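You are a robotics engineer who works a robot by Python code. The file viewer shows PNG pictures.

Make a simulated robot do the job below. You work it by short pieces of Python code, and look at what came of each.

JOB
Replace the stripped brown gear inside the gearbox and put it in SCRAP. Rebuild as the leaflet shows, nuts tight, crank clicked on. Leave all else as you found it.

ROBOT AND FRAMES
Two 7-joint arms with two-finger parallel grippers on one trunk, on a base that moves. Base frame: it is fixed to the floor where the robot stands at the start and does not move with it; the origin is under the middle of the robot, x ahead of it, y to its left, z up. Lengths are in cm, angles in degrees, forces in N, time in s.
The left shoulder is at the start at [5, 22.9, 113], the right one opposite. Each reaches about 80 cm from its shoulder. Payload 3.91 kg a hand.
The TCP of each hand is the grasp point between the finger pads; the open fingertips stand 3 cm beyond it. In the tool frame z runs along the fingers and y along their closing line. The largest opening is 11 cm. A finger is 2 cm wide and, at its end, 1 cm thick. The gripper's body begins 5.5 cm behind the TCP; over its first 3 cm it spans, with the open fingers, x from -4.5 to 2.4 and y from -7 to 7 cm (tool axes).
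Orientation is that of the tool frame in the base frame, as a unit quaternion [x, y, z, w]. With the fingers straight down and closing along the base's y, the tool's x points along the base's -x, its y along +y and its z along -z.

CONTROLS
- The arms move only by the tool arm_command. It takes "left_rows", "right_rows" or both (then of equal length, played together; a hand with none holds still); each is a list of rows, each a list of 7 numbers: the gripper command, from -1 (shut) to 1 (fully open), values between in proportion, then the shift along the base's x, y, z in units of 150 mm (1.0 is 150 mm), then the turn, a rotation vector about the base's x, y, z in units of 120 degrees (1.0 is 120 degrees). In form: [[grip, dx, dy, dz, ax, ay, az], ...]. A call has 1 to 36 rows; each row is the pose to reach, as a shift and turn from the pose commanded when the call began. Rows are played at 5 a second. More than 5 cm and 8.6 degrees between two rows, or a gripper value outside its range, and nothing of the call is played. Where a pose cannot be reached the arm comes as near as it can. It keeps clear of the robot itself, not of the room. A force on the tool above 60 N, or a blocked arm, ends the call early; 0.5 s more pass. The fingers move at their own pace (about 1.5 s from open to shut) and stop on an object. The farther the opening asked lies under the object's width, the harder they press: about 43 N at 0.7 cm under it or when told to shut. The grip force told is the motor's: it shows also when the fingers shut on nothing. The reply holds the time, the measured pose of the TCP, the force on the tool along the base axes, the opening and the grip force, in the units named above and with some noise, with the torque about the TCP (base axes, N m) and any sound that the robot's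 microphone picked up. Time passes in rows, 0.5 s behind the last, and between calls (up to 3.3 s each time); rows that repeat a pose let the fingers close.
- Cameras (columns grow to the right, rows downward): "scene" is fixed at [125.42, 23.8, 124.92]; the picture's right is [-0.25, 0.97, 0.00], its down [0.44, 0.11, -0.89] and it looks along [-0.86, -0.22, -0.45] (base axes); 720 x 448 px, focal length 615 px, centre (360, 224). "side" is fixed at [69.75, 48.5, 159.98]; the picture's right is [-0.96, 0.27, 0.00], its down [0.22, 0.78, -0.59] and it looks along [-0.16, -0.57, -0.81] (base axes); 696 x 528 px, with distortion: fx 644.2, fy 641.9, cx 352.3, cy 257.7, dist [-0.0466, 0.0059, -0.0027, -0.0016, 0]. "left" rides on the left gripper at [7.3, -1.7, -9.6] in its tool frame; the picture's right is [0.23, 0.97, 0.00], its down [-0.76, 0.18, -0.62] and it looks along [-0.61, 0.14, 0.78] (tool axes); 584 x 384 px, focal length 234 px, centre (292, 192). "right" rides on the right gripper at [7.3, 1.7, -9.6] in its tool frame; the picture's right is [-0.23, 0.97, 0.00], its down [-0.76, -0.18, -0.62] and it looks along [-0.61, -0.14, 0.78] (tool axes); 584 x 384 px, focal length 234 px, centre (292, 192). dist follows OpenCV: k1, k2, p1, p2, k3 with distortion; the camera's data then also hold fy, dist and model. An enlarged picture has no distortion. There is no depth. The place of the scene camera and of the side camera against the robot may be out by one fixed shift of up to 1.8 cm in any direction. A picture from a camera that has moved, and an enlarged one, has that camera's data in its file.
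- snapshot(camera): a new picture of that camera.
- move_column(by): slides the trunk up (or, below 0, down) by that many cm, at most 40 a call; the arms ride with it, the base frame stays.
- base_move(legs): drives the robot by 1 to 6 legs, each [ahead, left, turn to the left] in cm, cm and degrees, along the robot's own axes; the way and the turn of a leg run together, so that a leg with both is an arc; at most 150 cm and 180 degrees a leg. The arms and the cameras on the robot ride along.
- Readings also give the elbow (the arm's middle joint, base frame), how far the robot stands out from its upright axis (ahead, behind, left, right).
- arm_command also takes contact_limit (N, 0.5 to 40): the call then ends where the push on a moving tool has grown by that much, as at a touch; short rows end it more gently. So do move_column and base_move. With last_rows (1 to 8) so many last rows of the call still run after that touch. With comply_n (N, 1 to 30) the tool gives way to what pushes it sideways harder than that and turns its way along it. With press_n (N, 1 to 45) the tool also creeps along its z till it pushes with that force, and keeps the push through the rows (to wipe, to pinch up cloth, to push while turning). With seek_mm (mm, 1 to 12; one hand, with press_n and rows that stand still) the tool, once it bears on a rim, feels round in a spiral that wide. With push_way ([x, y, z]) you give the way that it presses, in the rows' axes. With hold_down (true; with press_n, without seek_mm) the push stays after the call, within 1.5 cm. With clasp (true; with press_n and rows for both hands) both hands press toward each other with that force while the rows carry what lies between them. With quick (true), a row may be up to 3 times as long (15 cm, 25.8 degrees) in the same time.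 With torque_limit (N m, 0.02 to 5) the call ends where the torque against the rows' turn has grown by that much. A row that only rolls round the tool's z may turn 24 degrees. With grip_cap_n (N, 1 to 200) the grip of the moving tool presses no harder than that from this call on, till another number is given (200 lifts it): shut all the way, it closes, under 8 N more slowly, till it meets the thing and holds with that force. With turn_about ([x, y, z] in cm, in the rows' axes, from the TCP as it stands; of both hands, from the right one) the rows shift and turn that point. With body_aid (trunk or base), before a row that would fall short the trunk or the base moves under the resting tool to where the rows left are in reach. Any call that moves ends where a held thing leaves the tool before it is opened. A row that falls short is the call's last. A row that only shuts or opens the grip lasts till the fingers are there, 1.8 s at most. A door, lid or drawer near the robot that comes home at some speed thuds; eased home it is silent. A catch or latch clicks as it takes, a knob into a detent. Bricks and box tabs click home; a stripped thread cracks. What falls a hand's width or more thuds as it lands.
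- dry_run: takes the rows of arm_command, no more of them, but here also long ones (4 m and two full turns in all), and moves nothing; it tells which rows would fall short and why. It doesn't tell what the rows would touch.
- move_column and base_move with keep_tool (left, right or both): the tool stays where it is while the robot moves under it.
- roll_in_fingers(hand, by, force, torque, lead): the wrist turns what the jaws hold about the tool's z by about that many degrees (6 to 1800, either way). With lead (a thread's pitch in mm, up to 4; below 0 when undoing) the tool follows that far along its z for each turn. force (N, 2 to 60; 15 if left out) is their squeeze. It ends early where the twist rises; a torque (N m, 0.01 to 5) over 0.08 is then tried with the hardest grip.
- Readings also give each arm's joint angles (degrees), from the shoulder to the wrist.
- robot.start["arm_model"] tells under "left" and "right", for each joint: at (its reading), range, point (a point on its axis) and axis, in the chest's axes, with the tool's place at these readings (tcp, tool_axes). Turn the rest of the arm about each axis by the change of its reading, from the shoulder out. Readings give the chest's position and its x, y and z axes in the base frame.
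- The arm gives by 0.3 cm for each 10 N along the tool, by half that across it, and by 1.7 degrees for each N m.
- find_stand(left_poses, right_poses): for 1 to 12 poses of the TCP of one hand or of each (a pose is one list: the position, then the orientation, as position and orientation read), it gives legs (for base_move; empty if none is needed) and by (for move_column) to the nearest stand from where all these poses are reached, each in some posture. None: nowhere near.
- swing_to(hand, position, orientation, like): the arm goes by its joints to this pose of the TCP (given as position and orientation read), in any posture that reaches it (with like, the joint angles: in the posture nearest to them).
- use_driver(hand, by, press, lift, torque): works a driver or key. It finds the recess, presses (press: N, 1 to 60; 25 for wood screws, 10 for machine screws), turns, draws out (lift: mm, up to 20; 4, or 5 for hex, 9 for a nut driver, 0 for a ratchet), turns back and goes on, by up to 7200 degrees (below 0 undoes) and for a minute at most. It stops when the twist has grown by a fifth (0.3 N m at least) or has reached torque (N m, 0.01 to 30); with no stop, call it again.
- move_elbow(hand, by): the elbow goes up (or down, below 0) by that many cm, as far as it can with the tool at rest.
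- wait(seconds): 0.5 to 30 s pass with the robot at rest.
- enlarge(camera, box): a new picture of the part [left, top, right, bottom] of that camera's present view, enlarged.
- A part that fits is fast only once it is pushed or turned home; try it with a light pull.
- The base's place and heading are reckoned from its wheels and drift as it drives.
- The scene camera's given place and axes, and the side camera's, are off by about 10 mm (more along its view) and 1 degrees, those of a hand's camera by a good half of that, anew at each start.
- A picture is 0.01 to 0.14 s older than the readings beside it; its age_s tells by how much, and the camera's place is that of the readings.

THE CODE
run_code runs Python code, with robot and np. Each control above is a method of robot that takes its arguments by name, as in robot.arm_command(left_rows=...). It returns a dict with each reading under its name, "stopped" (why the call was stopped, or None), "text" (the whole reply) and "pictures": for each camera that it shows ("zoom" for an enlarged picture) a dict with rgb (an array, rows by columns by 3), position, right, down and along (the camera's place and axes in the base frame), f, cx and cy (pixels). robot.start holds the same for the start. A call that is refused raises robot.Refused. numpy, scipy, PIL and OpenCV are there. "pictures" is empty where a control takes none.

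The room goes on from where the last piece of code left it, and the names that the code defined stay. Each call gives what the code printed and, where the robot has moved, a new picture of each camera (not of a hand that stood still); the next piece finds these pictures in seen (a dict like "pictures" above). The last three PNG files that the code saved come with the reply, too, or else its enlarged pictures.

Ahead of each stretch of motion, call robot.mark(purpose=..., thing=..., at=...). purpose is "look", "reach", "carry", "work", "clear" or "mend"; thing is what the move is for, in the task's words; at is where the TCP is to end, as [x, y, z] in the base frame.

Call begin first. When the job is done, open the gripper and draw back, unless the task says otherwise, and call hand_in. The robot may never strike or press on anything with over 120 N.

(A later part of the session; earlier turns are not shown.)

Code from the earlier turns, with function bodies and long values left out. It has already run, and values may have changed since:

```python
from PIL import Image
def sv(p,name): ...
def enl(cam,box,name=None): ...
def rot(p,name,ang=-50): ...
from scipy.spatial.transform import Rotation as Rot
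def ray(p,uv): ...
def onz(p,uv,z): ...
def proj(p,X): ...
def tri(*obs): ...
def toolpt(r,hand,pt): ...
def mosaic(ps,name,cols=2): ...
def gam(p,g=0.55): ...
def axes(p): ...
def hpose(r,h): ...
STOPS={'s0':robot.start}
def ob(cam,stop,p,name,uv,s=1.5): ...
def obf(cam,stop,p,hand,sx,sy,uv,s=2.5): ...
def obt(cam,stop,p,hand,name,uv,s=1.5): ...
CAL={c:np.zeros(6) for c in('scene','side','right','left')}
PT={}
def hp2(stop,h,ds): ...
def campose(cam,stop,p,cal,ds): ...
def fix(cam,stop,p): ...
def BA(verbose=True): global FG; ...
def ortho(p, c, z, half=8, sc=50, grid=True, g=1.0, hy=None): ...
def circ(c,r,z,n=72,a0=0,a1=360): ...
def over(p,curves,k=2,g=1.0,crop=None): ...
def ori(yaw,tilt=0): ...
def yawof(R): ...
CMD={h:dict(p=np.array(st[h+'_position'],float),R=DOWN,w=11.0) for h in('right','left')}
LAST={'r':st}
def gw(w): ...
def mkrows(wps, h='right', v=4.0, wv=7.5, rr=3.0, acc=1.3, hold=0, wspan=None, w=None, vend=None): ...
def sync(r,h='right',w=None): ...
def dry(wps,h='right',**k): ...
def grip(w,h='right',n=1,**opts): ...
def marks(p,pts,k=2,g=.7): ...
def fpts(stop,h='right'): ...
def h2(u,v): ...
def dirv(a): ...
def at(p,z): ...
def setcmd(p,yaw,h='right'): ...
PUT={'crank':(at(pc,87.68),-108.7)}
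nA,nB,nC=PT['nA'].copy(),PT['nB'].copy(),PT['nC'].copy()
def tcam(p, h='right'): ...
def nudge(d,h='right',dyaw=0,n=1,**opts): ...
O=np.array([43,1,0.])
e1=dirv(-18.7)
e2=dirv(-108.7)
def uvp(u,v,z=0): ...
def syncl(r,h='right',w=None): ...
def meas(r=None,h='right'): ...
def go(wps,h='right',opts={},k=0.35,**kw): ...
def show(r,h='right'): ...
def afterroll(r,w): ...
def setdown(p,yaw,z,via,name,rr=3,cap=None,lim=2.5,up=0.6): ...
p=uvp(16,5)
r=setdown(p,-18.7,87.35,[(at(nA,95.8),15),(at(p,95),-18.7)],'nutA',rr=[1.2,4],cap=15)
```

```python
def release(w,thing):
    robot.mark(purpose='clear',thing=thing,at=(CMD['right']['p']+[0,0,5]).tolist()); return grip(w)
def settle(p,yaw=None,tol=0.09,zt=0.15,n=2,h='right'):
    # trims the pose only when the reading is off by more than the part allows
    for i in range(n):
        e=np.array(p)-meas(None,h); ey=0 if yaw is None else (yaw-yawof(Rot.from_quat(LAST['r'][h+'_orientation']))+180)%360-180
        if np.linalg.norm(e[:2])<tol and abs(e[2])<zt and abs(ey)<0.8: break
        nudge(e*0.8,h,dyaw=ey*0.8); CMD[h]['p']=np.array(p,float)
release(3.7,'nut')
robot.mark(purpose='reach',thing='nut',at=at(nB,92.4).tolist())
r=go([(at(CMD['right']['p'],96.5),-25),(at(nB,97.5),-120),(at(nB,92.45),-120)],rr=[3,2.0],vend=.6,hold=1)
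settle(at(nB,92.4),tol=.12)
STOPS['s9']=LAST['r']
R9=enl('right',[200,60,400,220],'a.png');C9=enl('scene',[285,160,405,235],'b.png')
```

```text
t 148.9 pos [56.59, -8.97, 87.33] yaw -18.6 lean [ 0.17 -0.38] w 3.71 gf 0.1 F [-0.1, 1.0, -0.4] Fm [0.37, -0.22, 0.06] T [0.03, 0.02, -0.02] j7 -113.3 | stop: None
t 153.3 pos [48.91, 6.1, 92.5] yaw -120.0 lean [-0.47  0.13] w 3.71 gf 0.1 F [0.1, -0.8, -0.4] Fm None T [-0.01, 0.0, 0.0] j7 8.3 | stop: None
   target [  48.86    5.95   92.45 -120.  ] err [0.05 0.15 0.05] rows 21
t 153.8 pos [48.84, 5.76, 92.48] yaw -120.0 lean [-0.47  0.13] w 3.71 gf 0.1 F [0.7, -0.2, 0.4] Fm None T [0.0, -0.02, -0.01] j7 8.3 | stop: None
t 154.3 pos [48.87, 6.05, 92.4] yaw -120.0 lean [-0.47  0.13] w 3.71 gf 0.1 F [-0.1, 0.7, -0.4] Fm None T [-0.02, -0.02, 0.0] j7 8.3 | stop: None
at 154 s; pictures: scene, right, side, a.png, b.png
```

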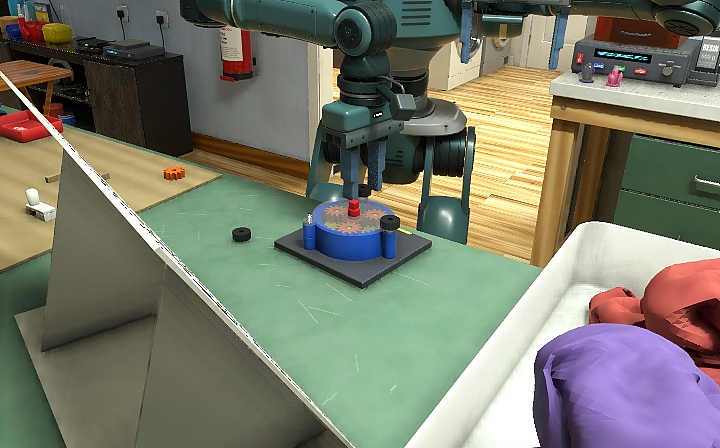

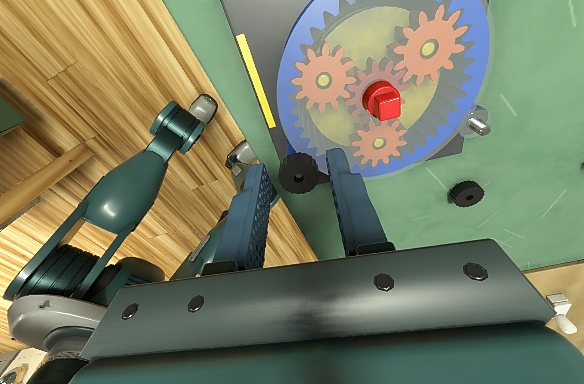

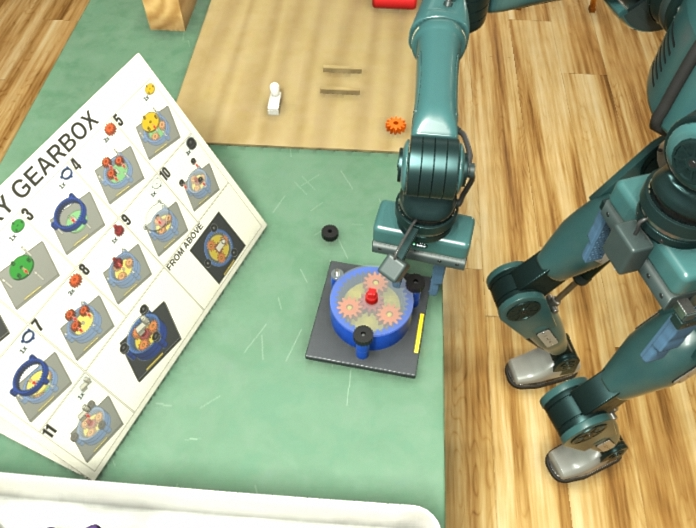

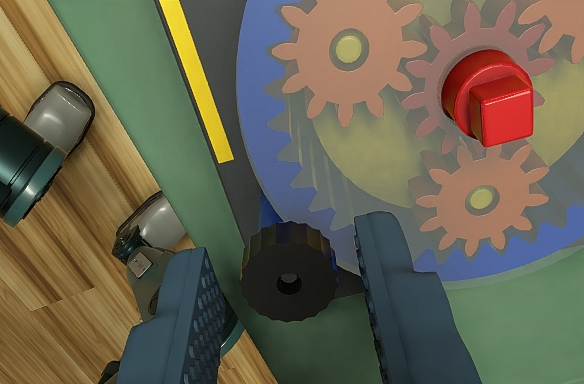

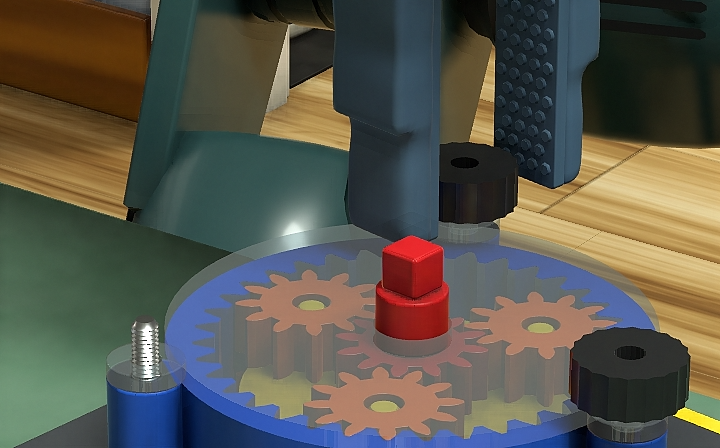

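```python
print(onz(tcam(R9),(289,283),92.4-90.38), onz(fix('right','s9',R9),(289,283),90.38))
def undo(name):
    robot.mark(purpose='work',thing='nut',at=(meas()+[0,0,.9]).tolist())
    for i in range(4):
        kw=dict(force=25,torque=0.8) if i==0 else dict(force=15)
        r=robot.roll_in_fingers(hand='right',by=-1800,lead=-1.0,**kw); show(r); LAST['r']=r
        if r['stopped']: break
    return r
r=undo('B')
C10=enl('scene',[285,160,405,235],'b.png')
```

```text
[0.03 0.07 2.02] [48.93  6.04 90.38]
t 216.0 pos [48.89, 5.9, 92.63] yaw 40.1 lean [ 0.2  -0.54] w 3.79 gf 0.0 F [-0.3, -0.7, 0.5] Fm [-0.12, 0.08, -0.1] T [0.01, -0.01, 0.01] j7 -151.3 | stop: None
   > fingers rolled: -880.0
   > strokes: 6
t 271.3 pos [48.93, 6.01, 93.46] yaw 40.0 lean [0.5 0.3] w 2.43 gf 12.0 F [-0.5, 0.5, 0.5] Fm None T [0.01, 0.03, 0.0] j7 -151.2 | stop: it has come off its thread and is still held
   > fingers rolled: -720.0
   > strokes: 5
at 271 s; pictures: scene, right, side, b.png
```

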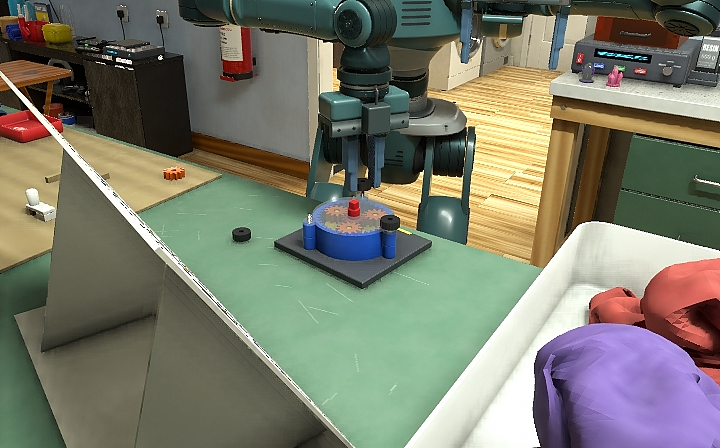

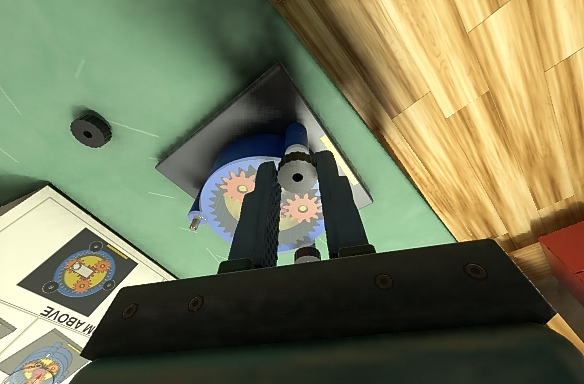

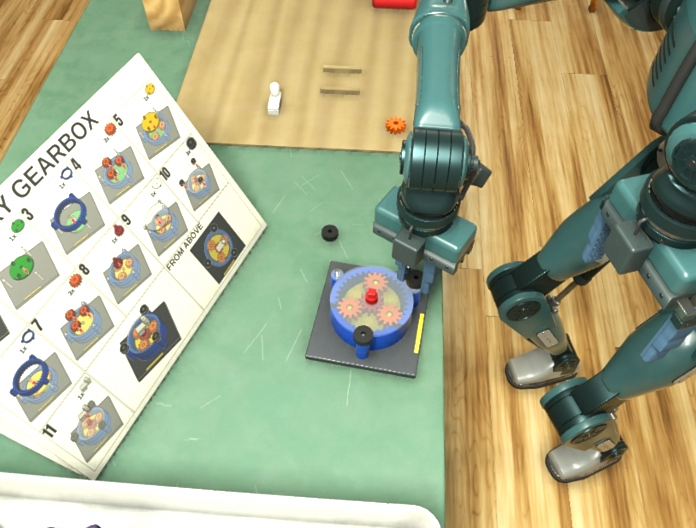

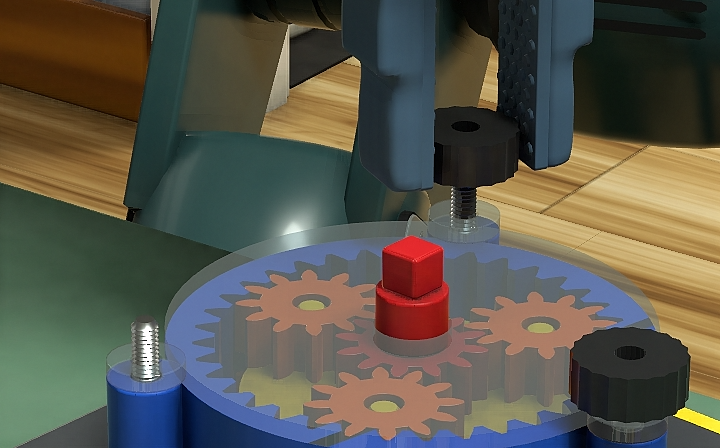

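```python
ob('right','s9',R9,'nB',(289,283),1.2);ob('right','s9',R9,'pl2',(348,48),1.2);ob('right','s9',R9,'pl3',(481,199),1.2)
afterroll(r,0)
p=uvp(7,5.3)
robot.mark(purpose='carry',thing='nut',at=at(p,87.35).tolist())
r=setdown(p,-18.7,87.35,[(at(nB,95.8),40),(at(p,95),-18.7)],'nutB',rr=[1.2,4],cap=15)
release(3.7,'nut')
robot.mark(purpose='reach',thing='nut',at=at(nC,92.4).tolist())
r=go([(at(CMD['right']['p'],97),-25),(at(nC,98),-125),(at(nC,92.42),-125)],rr=[3,2.0],vend=.5,hold=1)
STOPS['s11']=LAST['r']
R11=enl('right',[200,60,400,220],'a.png');C11=enl('scene',[300,175,420,250],'b.png')
```

```text
t 274.1 pos [47.92, -6.26, 87.8] yaw -18.6 lean [ 0.42 -0.3 ] w 2.43 gf 12.1 F [-0.1, 0.3, 0.7] Fm None T [0.0, -0.02, -0.02] j7 -94.2 | stop: None
   target [ 47.93  -6.26  87.95 -18.7 ] err [-0.01  0.   -0.15] rows 12
t 275.6 pos [47.84, -6.31, 87.32] yaw -18.5 lean [ 0.42 -0.3 ] w 2.43 gf 12.0 F [-0.1, 0.7, 1.4] Fm None T [-0.01, 0.0, 0.05] j7 -94.3 | stop: stopped in row 5 (right hand): the force on the tool changed by as much as was asked; the commanded pose now lies on the row's line, as far along as the tool got
   target [ 47.93  -6.26  86.85 -18.7 ] err [-0.09 -0.05  0.47] rows 5
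t 276.1 pos [47.84, -6.3, 87.31] yaw -18.5 lean [ 0.42 -0.3 ] w 3.73 gf 0.0 F [-0.7, -0.3, -0.3] Fm [0.05, -0.2, 0.01] T [0.04, 0.02, 0.01] j7 -94.3 | stop: None
t 279.6 pos [56.26, 9.51, 97.87] yaw -113.7 lean [-0.38 -0.25] w 3.73 gf 0.0 F [0.0, 0.0, 0.0] Fm None T [-0.01, -0.02, 0.03] j7 -24.7 | stop: None
   > right hand out of reach, approached as far as the arm can: row 16 (row 16: joint 2 at its end (1 is at the shoulder); short by 1.2 cm and 5.0 degrees)
   target [  57.54   11.65   92.42 -125.  ] err [-1.28 -2.14  5.45] rows 22
at 280 s; pictures: scene, right, side, a.png, b.png
```

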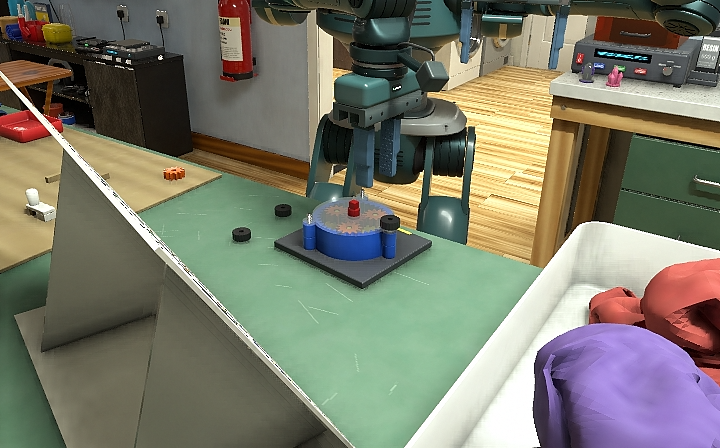

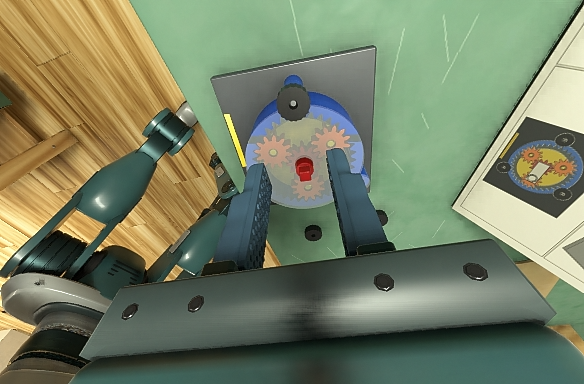

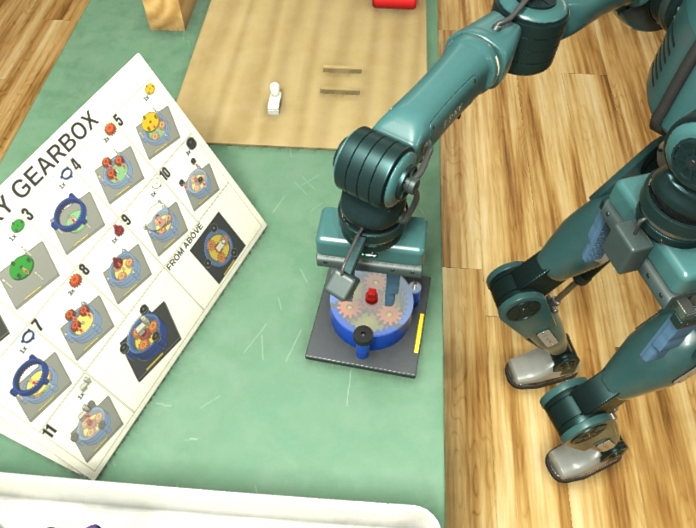

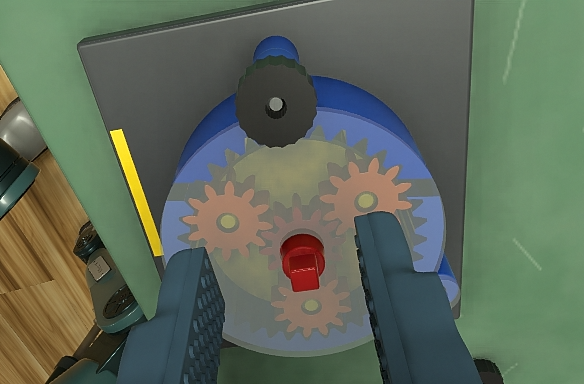

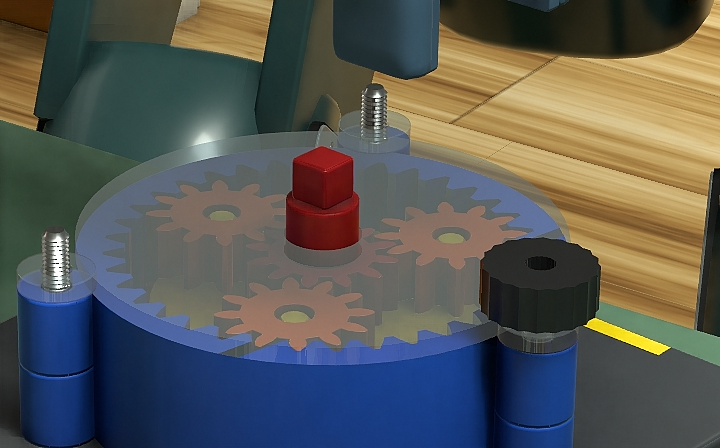

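```python
afterroll(LAST['r'],3.7); print(CMD['right'], LAST['r']['right_joint angles'],LAST['r']['right_elbow'],LAST['r']['chest position'])
dry([(at(nC,97.5),-114),(at(nC,92.42),-114)])
for y in(-20,0,40,100,130): 
    print(y); dry([(at(nC,100),y),(at(nC,92.42),y)],h='left')
print(robot.find_stand(right_poses=[[*at(nC,92.4),*ori(-110).as_quat()],[*at(nC,92.4),*ori(10).as_quat()]])['text'])
```

```text
{'p': array([56.26,  9.51, 97.87]), 'R': Rotation.from_matrix(array([[ 0.4 ,  0.92,  0.  ],
                            [ 0.92, -0.4 ,  0.  ],
                            [ 0.  ,  0.  , -1.  ]])), 'w': 3.7, 'yaw': np.float64(-113.66964117695964)} [94.2, -23.2, -90.3, 18.3, -86.9, 93.4, -24.7] [32.39, -8.89, 115.19] [0.01, -0.06, 113.14]
4 right hand would fall short: row 1, 2, 3, 4 (row 1: joint 2 at its end (1 is at the shoulder); short by 1.1 cm and 0.0 degrees; no clear posture reaches the last pose from here; it does with the base 10.0 cm ahead and 0.0 to the left; it does with the tool turned by [27.0, -12.0, 0.0] degrees about the base axes; with body_aid the robot looks for a place from which the rows are in reach)
-20
11 left hand would fall short: row 7, 8, 9, 10, 11 (row 7: the arm would meet the other arm; short by 3.7 cm and 3.0 degrees; no clear posture reaches the last pose from here; it does with the base 0.0 cm ahead and -10.0 to the left; it does with the tool turned by [-27.0, -13.0, 0.0] degrees about the base axes; with body_aid the robot looks for a place from which the rows are in reach)
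0
11 left hand would fall short: row 6, 7, 8, 9, 10, 11 (row 6: the arm would meet the other arm; short by 0.5 cm and 0.0 degrees; the last pose is in reach with the trunk moved by -30.0 cm; with body_aid the robot looks for a place from which the rows are in reach)
40
11 left hand would fall short: row 6, 7, 8, 9, 10, 11 (row 6: the arm would meet the other arm; short by 2.1 cm and 3.0 degrees; the last pose is in reach with the trunk moved by -25.0 cm; with body_aid the robot looks for a place from which the rows are in reach)
100
17 left hand would fall short: row 10, 11, 12, 13, 14, 15, 16, 17 (row 10: the arm would meet the other arm; short by 1.4 cm and 5.0 degrees; the last pose is in reach with the trunk moved by -30.0 cm; with body_aid the robot looks for a place from which the rows are in reach)
130
21 left hand would fall short: row 11, 12, 13, 14, 15, 16, 17, 18, 19, 20, 21 (row 11: the arm would meet the other arm; short by 0.4 cm and 2.0 degrees; no clear posture reaches the last pose from here; it does with the base 0.0 cm ahead and -10.0 to the left; it does with the tool turned by [-23.0, -19.0, 0.0] degrees about the base axes; with body_aid the robot looks for a place from which the rows are in reach)
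legs: [[15.0, 7.5, 0.0]]
by: 0.0
at 280 s; pictures: scene, side
```

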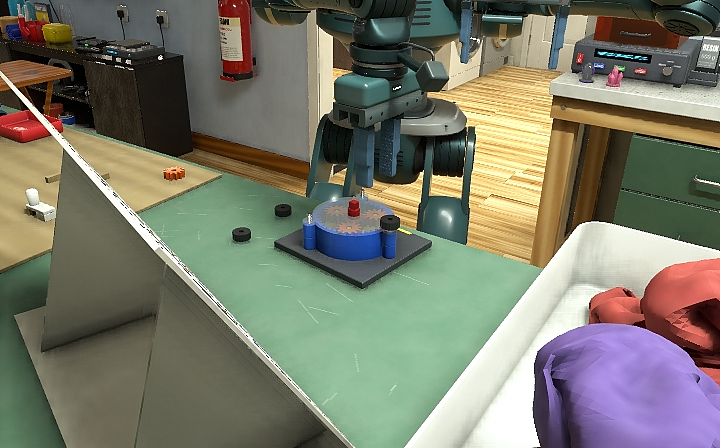

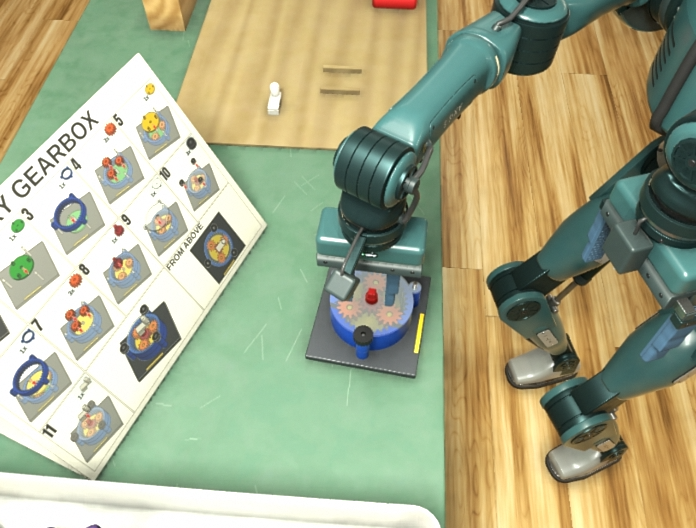

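```python
ob('right','s11',R11,'nC',(276,107),1.2);ob('right','s11',R11,'pl2',(227,221),1.2);ob('right','s11',R11,'pl3',(311,305),1.2);ob('right','s11',R11,'y1',(121,129),1.2);ob('right','s11',R11,'y2',(109,132),1.2)
BA(False)
print({n:PT[n] for n in('nA','nB','nC','pl1','pl2','pl3')},CAL)
robot.mark(purpose='reach',thing='nut',at=at(nC,92.4).tolist())
r=robot.base_move(legs=[[7,4,0]],keep_tool='right'); print(r['text']); afterroll(r,3.7)
STOPS['s12']=r
R12=enl('right',[200,60,400,220],'a.png');C12=enl('scene',[300,135,420,210],'b.png');S12=enl('side',[313,242,429,330],'c.png')
```

```text
{'nA': array([58.14,  1.27, 90.37]), 'nB': array([48.88,  5.98, 90.38]), 'nC': array([57.56, 11.67, 90.38]), 'pl1': array([57.85,  6.46, 88.55]), 'pl2': array([53.2 ,  8.83, 88.56]), 'pl3': array([53.51,  3.63, 88.56])} {'scene': array([ 0.54,  0.56,  0.78,  0.03,  0.68, -0.79]), 'side': array([ 0.08,  0.4 ,  0.63, -0.09,  0.29, -0.37]), 'right': array([-0.4 , -0.58, -0.26,  0.16,  0.08, -0.27]), 'left': array([ 0.34,  0.19,  1.3 , -0.16,  0.6 , -0.46])}
time_s: 281.7
left_position: [41.74, 27.33, 108.3]
left_orientation: [-0.001, 1.0, 0.0, -0.001]
left_wrist_force: [-0.7, -0.1, -0.2]
left_torque: [0.03, 0.02, 0.0]
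left_width: 11.02
left_grasp_force: 0.0
left_joint angles: [89.2, 56.6, -59.0, 122.7, -72.9, 115.4, -110.1]
left_elbow: [30.5, 51.84, 114.0]
right_position: [56.58, 9.53, 97.77]
right_orientation: [0.837, 0.548, -0.002, 0.001]
right_wrist_force: [1.2, -0.3, 0.1]
right_torque: [0.0, 0.0, -0.01]
right_width: 3.73
right_grasp_force: 0.0
right_joint angles: [94.5, 0.7, -89.5, 67.9, -86.0, 92.5, 0.7]
right_elbow: [43.13, -17.26, 115.52]
trunk travel left (down, up): [-35.2, 15.1]
robot x, y, heading: [7.11, 3.7, -0.0]
stands out: [56.3, 29.5, 54.7, 29.5]
chest position: [7.13, 3.97, 113.17]
chest axes: [[1.0, 0.0001, -0.0006], [-0.0001, 1.0, -0.0001], [0.0006, 0.0001, 1.0]]
at 282 s; pictures: scene, left, side, a.png, b.png, c.png
```

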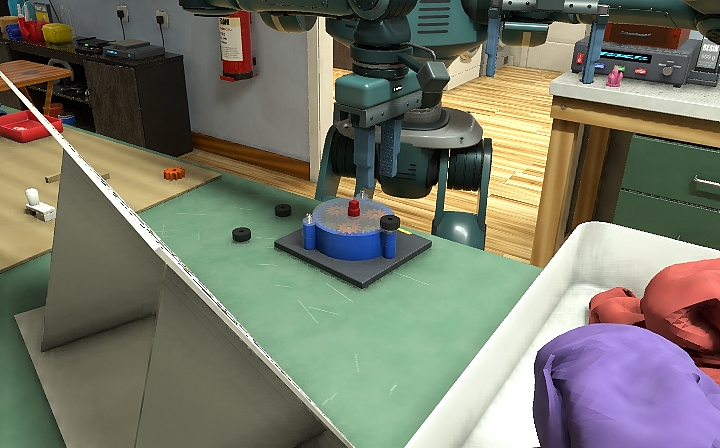

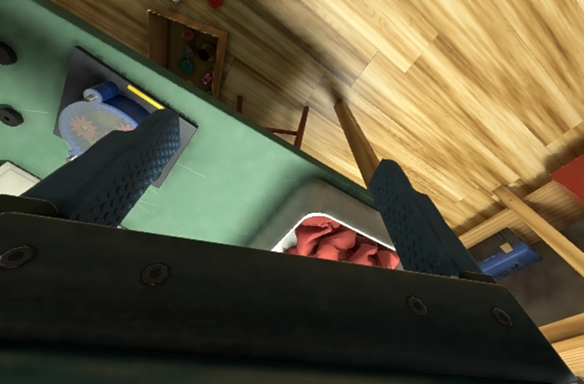

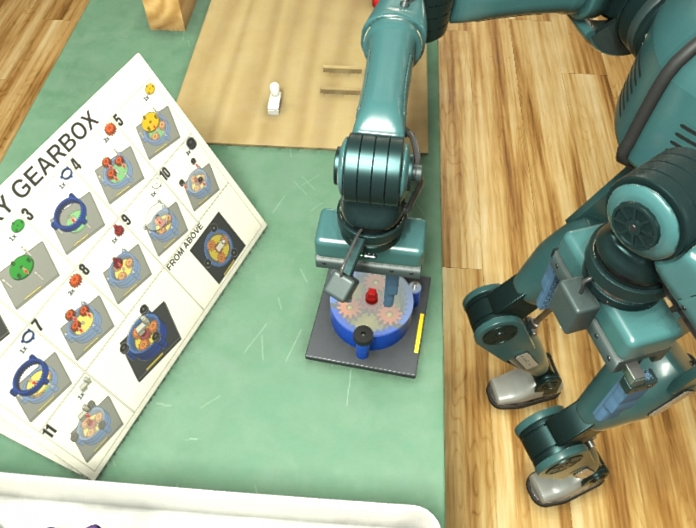

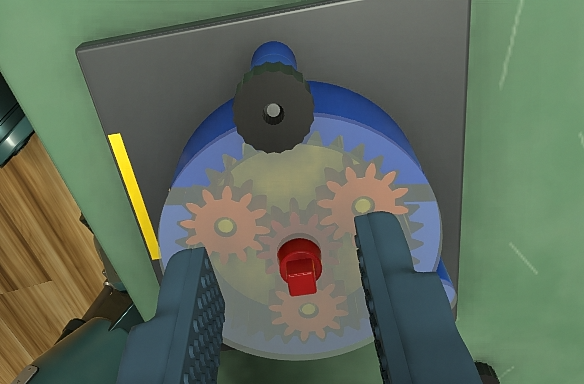

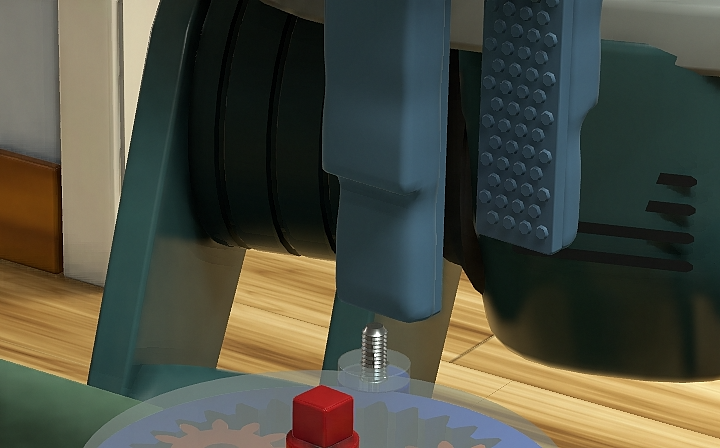

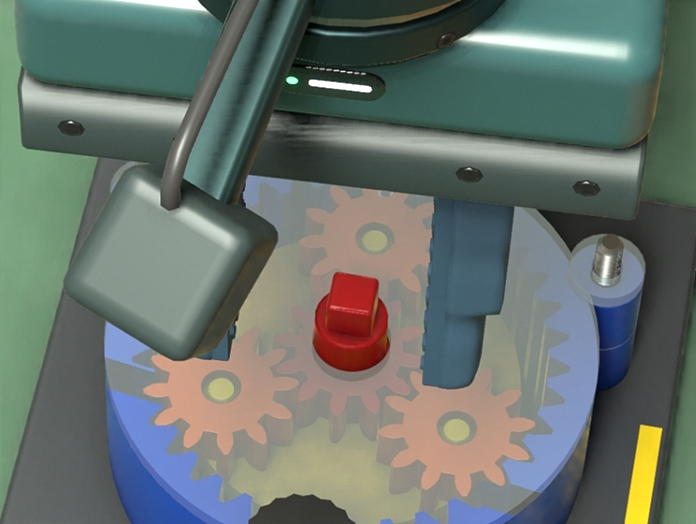

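```python
R12f=fix('right','s12',R12)
for n,u in (('nC',(273,113)),('pl2',(226,226)),('pl3',(309,309)),('pl1',(364,205)),('y1',(120,133)),('y2',(108,136))):
    print(n,onz(R12f,u,PT[n][2])-PT[n])
print([proj(fix('scene','s12',C12),X) for X in fpts('s12')],[proj(fix('side','s12',S12),X) for X in fpts('s12')])
print(C12['position'],C12['along'],S12['position'])
```

```text
nC [0.19 0.01 0.  ]
pl2 [ 0.23 -0.    0.  ]
pl3 [0.21 0.04 0.  ]
pl1 [0.22 0.02 0.  ]
y1 [ 0.25 -0.02  0.  ]
y2 [ 0.23 -0.03  0.  ]
[array([474.45, 237.04]), array([361.03, 292.75]), array([549.28, 260.11]), array([437.08, 317.48])] [array([426.01, 307.  ]), array([234.04, 283.24]), array([415.06, 388.05]), array([220.3 , 363.61])]
[125.42  23.8  124.92] [-0.86 -0.22 -0.45] [ 69.75  48.5  159.98]
at 282 s; pictures: none, as the robot has not moved
```

```python
OFF=np.array([0.21,0.0,0.0])
def hpose(r,h): 
    return np.array(r[h+'_position'],float)-(OFF if r['time_s']>281 else 0),Rot.from_quat(r[h+'_orientation']).as_matrix()
def meas(r=None,h='right'): return hpose(r or LAST['r'],h)[0]
def sync(r,h='right',w=None):
    c=CMD[h]; c['p']=meas(r,h); y=yawof(Rot.from_quat(r[h+'_orientation'])); c['yaw']=c['yaw']+((y-c['yaw']+180)%360-180); c['R']=ori(c['yaw'])
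    if w is not None: c['w']=w
_go=go
def go(wps,h='right',opts={},**kw):
    r=_go(wps,h,opts,**kw)
    if 'out of reach' in r['text']: sync(r,h); raise RuntimeError('short')
    return r
def settle(p,yaw=None,tol=0.12,zt=0.15,n=1,h='right',gain=0.5):
    for i in range(n):
        e=np.array(p)-meas(None,h); ey=0 if yaw is None else (yaw-yawof(Rot.from_quat(LAST['r'][h+'_orientation']))+180)%360-180
        if np.linalg.norm(e[:2])<tol and abs(e[2])<zt and abs(ey)<0.8: break
        nudge(e*gain,h,dyaw=ey*0.8); CMD[h]['p']=np.array(p,float)
afterroll(LAST['r'],3.7)
nA,nB,nC=PT['nA'].copy(),PT['nB'].copy(),PT['nC'].copy(); G=(nA+nB+nC)/3
r=go([(at(nC,96),-120),(at(nC,92.42),-120)],rr=1.2,v=2,acc=.8,vend=.5,hold=1)
settle(at(nC,92.4),tol=.15)
STOPS['s13']=LAST['r']
R13=enl('right',[200,60,400,220],'a.png')
```

```text
t 283.2 pos [57.54, 11.49, 92.48] yaw -119.7 lean [-0.4  -0.23] w 3.73 gf 0.1 F [-1.1, 0.8, 0.3] Fm None T [0.0, 0.02, -0.03] j7 3.9 | stop: None
   target [  57.56   11.67   92.42 -120.  ] err [-0.23 -0.18  0.06] rows 7
t 283.8 pos [57.76, 11.73, 92.52] yaw -119.7 lean [-0.4  -0.23] w 3.73 gf 0.1 F [-0.6, 0.9, 0.0] Fm None T [-0.03, 0.0, 0.0] j7 3.5 | stop: None
at 284 s; pictures: scene, right, side, a.png
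```

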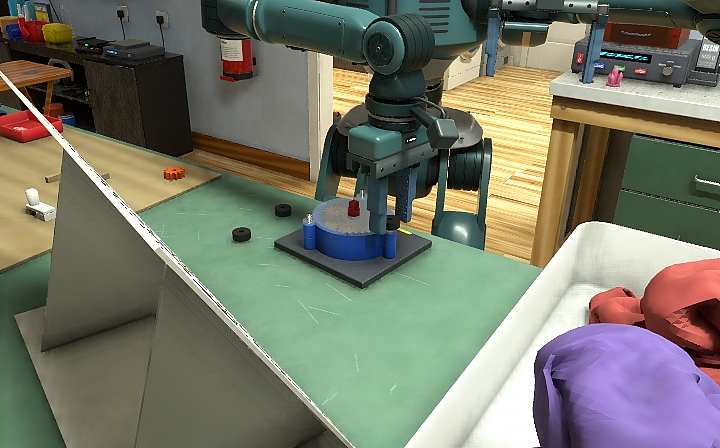

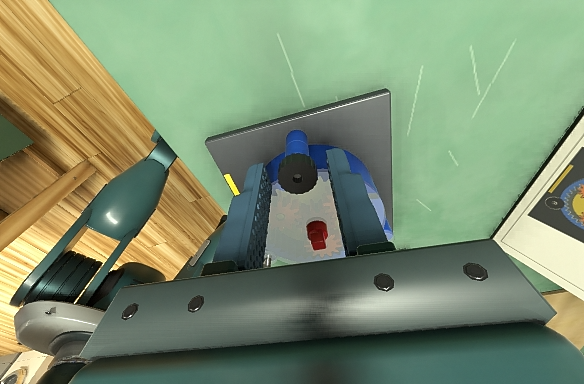

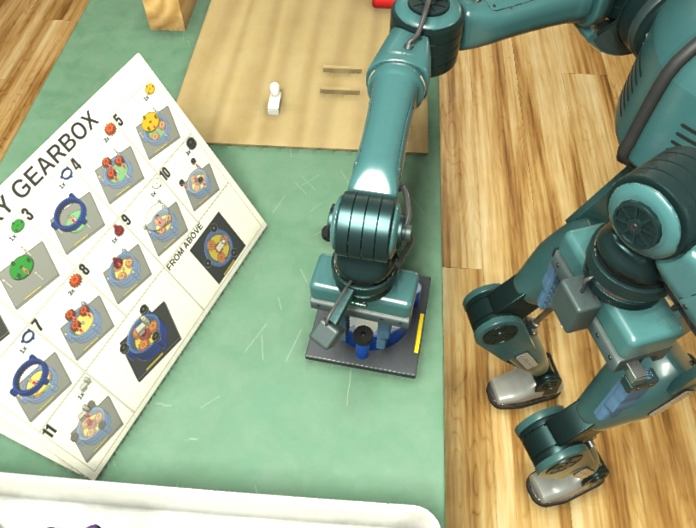

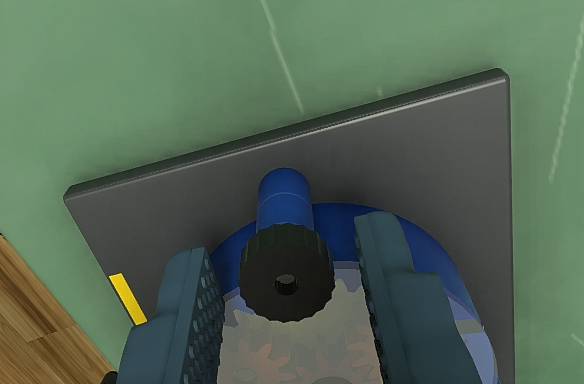

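```python
print(onz(tcam(R13),(286,285),92.52-90.38))
r=undo('C')
assert r['stopped'] and 'come off' in r['stopped']
afterroll(r,0)
p=uvp(11.5,5.15)
robot.mark(purpose='carry',thing='nut',at=at(p,87.35).tolist())
y0=CMD['right']['yaw']
r=setdown(p,-18.7,87.35,[(at(nC,97),y0),(at(p,96.5),-18.7)],'nutC',rr=[1.5,3.5],cap=15)
C14=enl('scene',[295,175,415,250],'b.png');S14=enl('side',[313,252,429,368],'c.png');R14=enl('right',[384,0,584,200],'a.png');STOPS['s14']=r
```

```text
[-0.1  -0.03  2.14]
t 357.5 pos [57.59, 11.57, 92.78] yaw 30.0 lean [ 0.32 -0.74] w 3.81 gf 0.0 F [0.1, -0.2, 0.8] Fm [0.06, 0.12, 0.04] T [0.03, -0.02, 0.0] j7 -145.5 | stop: None
   > fingers rolled: -1050.0
   > strokes: 7
t 399.9 pos [57.56, 11.58, 93.36] yaw 30.0 lean [ 0.01 -0.47] w 2.4 gf 11.7 F [-0.1, 0.0, -1.0] Fm None T [0.03, -0.03, 0.02] j7 -145.6 | stop: it has come off its thread and is still held
   > fingers rolled: -540.0
   > strokes: 4
t 402.7 pos [52.63, -7.65, 87.97] yaw -18.4 lean [-0.41 -0.4 ] w 2.4 gf 12.6 F [-0.2, -0.1, 0.0] Fm None T [-0.01, -0.03, -0.01] j7 -94.7 | stop: None
   target [ 52.24  -7.57  87.95 -18.7 ] err [ 0.18 -0.08  0.02] rows 12
t 404.1 pos [52.49, -7.58, 87.34] yaw -18.4 lean [-0.39 -0.28] w 2.4 gf 12.5 F [0.8, -0.3, -0.2] Fm None T [-0.04, 0.01, 0.01] j7 -94.7 | stop: stopped in row 5 (right hand): the force on the tool changed by as much as was asked; the commanded pose now lies on the row's line, as far along as the tool got
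   target [ 52.3   -7.59  86.85 -18.7 ] err [-0.02  0.01  0.49] rows 5
at 404 s; pictures: scene, right, side, b.png, c.png, a.png
```

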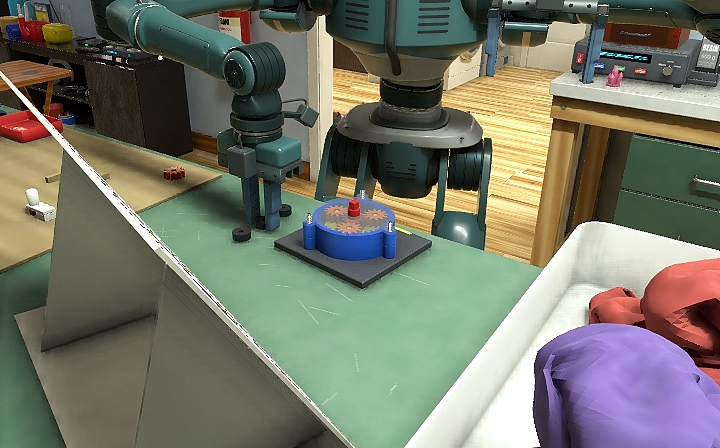

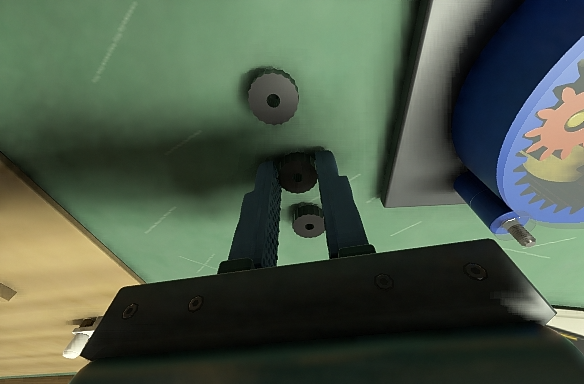

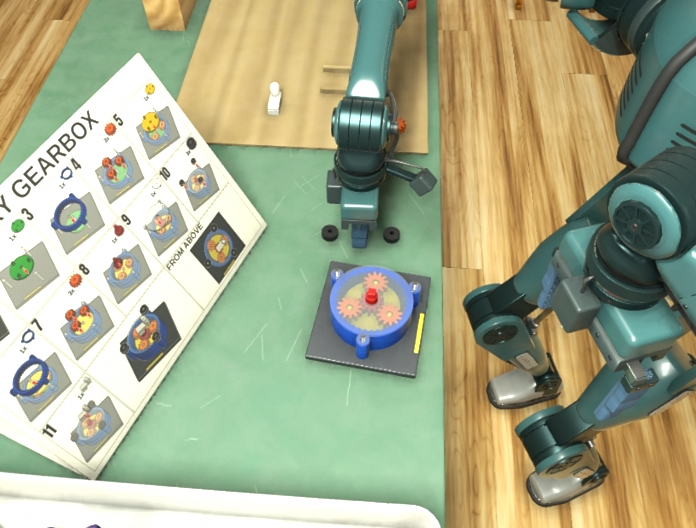

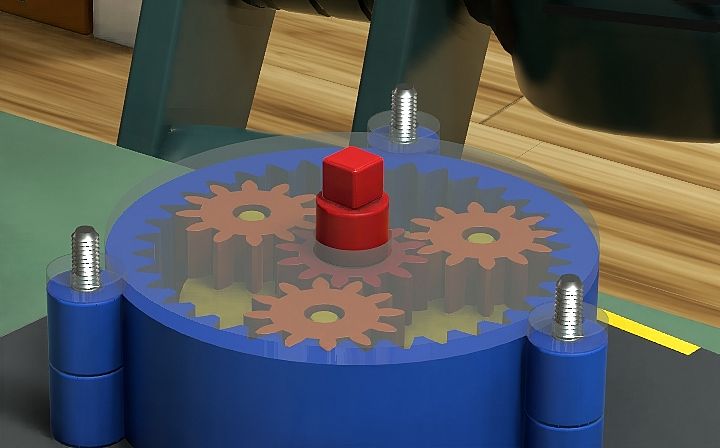

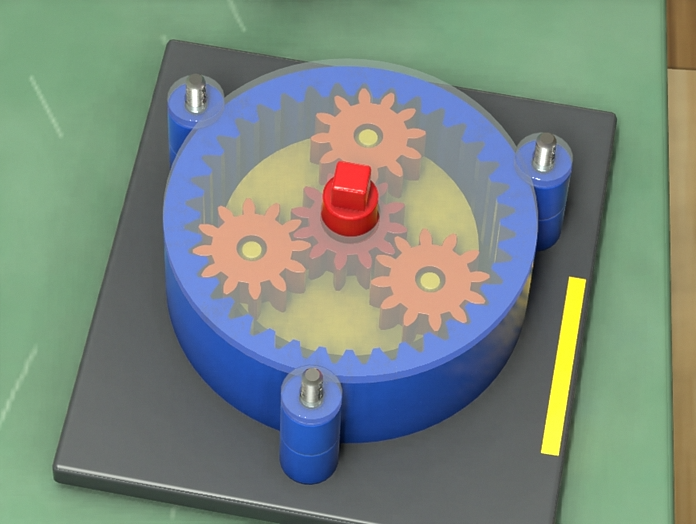

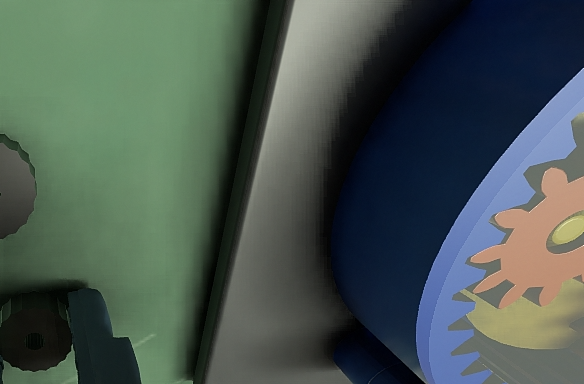

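```python
C14f=fix('scene','s14',C14);S14f=fix('side','s14',S14)
print(G)
cv=[circ(G,5.4,88.7,360),circ(G,5.4,89.1,360)]
for c in(nA,nB,nC): cv+=[circ(c,.8,88.7),circ(c,.8,89.1),circ(c,.18,90.0)]
cv+=[circ(G,.75,90.0),circ(G,.83,89.1)]
a=over(C14f,cv,k=4,g=.75,crop=(30,170,200,400));b=over(C14f,cv,k=4,g=.75,crop=(470,170,640,400))
mosaic([a,b],'a.png')
Image.fromarray(over(C14f,cv,k=4,g=.75,crop=(250,70,480,380))).save('b.png')
Image.fromarray(over(S14f,cv,k=3,g=.9,crop=(150,50,590,420))).save('c.png')
```

```text
[54.86  6.31 90.37]
at 404 s; pictures: a.png, b.png, c.png
```

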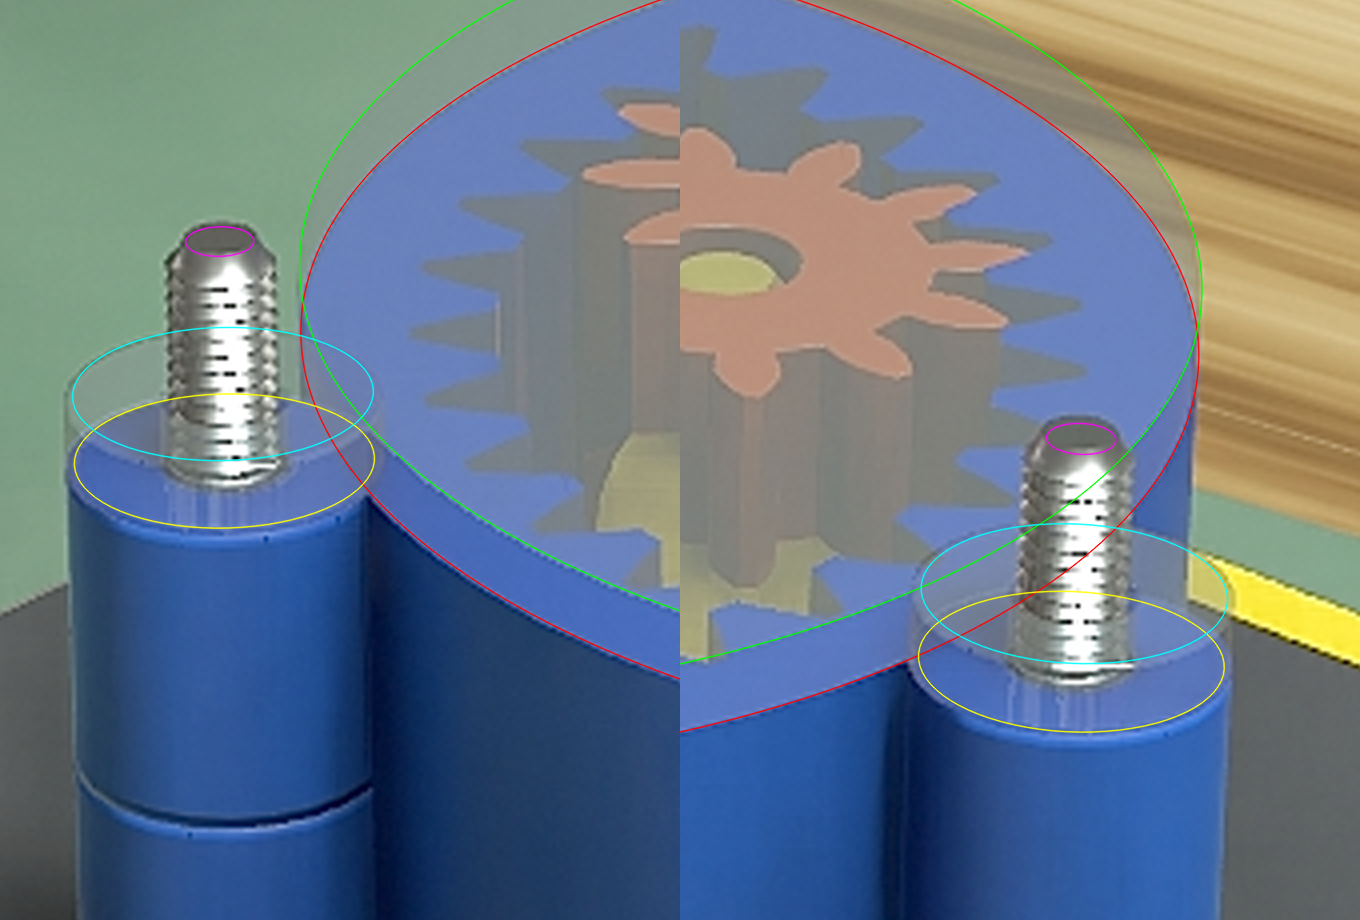

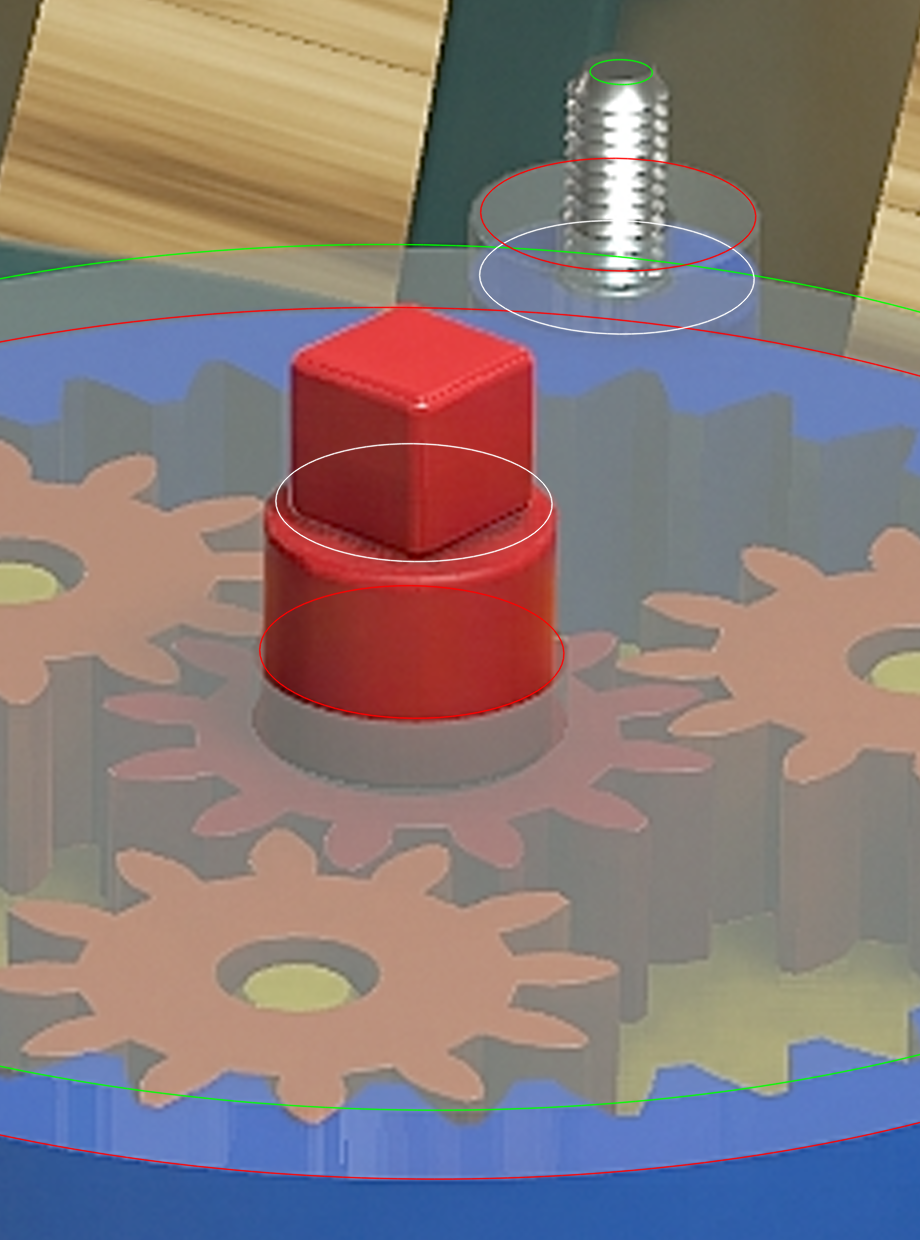

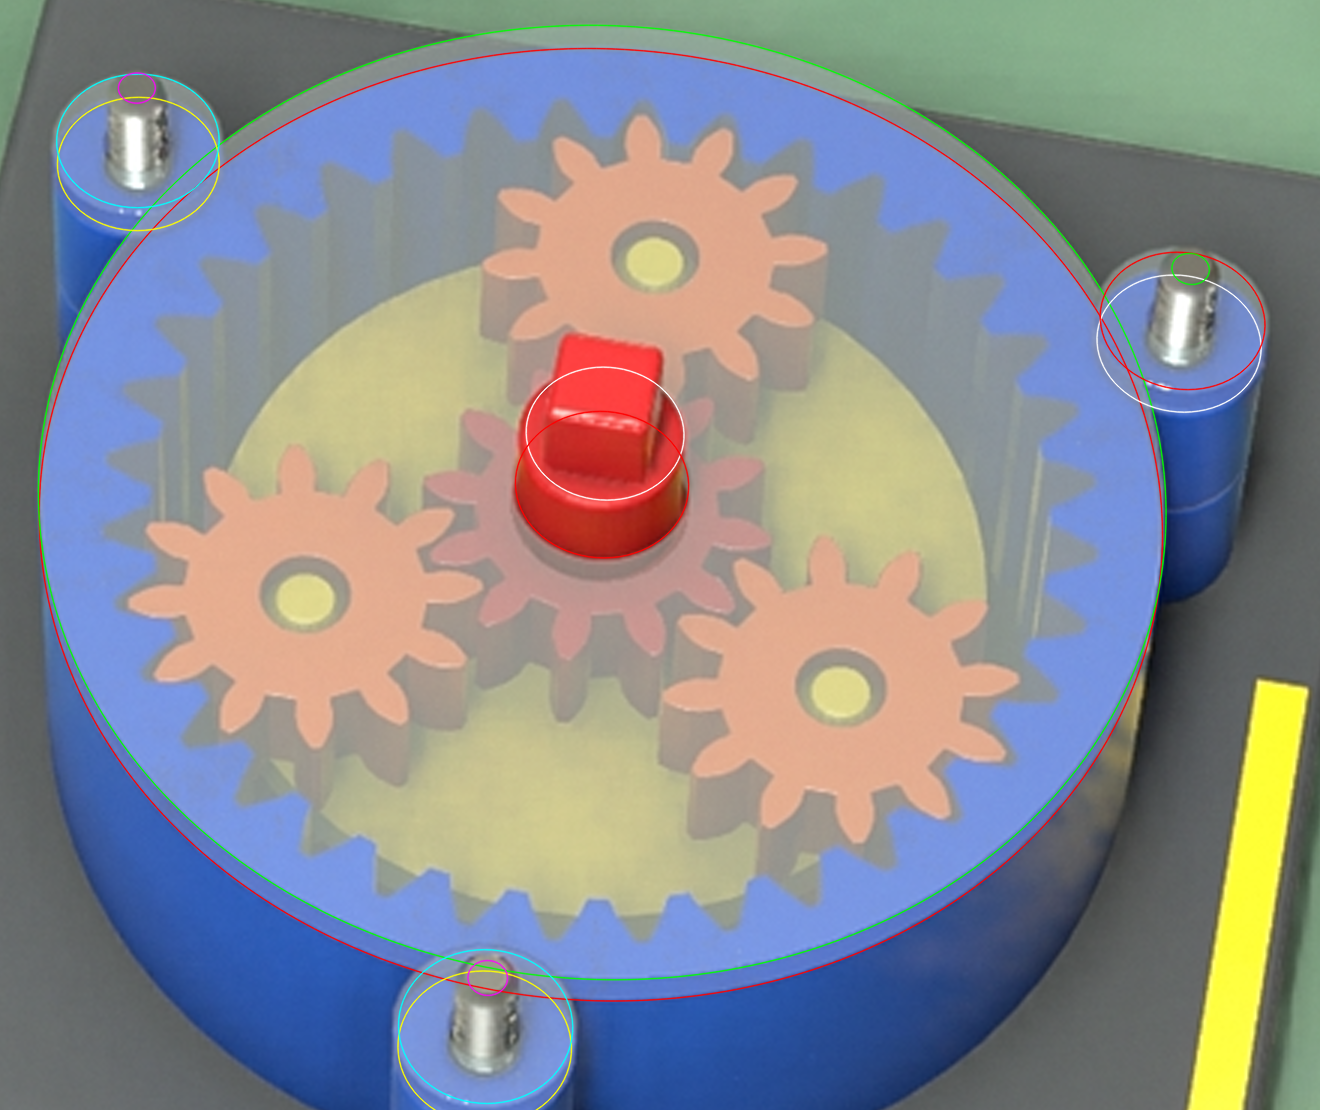

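```python
release(3.7,'nut')
YL=3.2
p0=G+2.5*dirv(183.2)
robot.mark(purpose='reach',thing='lid',at=at(G,91.78).tolist())
r=go([(at(CMD['right']['p'],96.5),-15),(at(p0,97),YL),(at(p0,92.6),YL)],rr=[3,2.0],vend=.6,v=3,hold=2,w=11,wspan=(.25,.6))
STOPS['s15']=r
R15=enl('right',[150,60,440,250],'a.png');C15=enl('scene',[285,165,425,252],'b.png')
```

```text
t 404.7 pos [52.49, -7.58, 87.34] yaw -18.4 lean [-0.39 -0.28] w 3.71 gf 0.0 F [0.7, 0.0, -0.7] Fm [0.05, -0.07, 0.15] T [0.0, 0.03, -0.03] j7 -94.7 | stop: None
t 407.6 pos [52.55, 6.3, 92.64] yaw 3.3 lean [ 0.01 -0.34] w 10.98 gf 0.1 F [-1.0, 0.1, -0.1] Fm [-0.56, 0.04, 0.06] T [0.01, -0.01, 0.02] j7 -108.0 | stop: None
   target [52.36  6.17 92.6   3.2 ] err [-0.02  0.13  0.04] rows 14
at 408 s; pictures: scene, right, side, a.png, b.png
```

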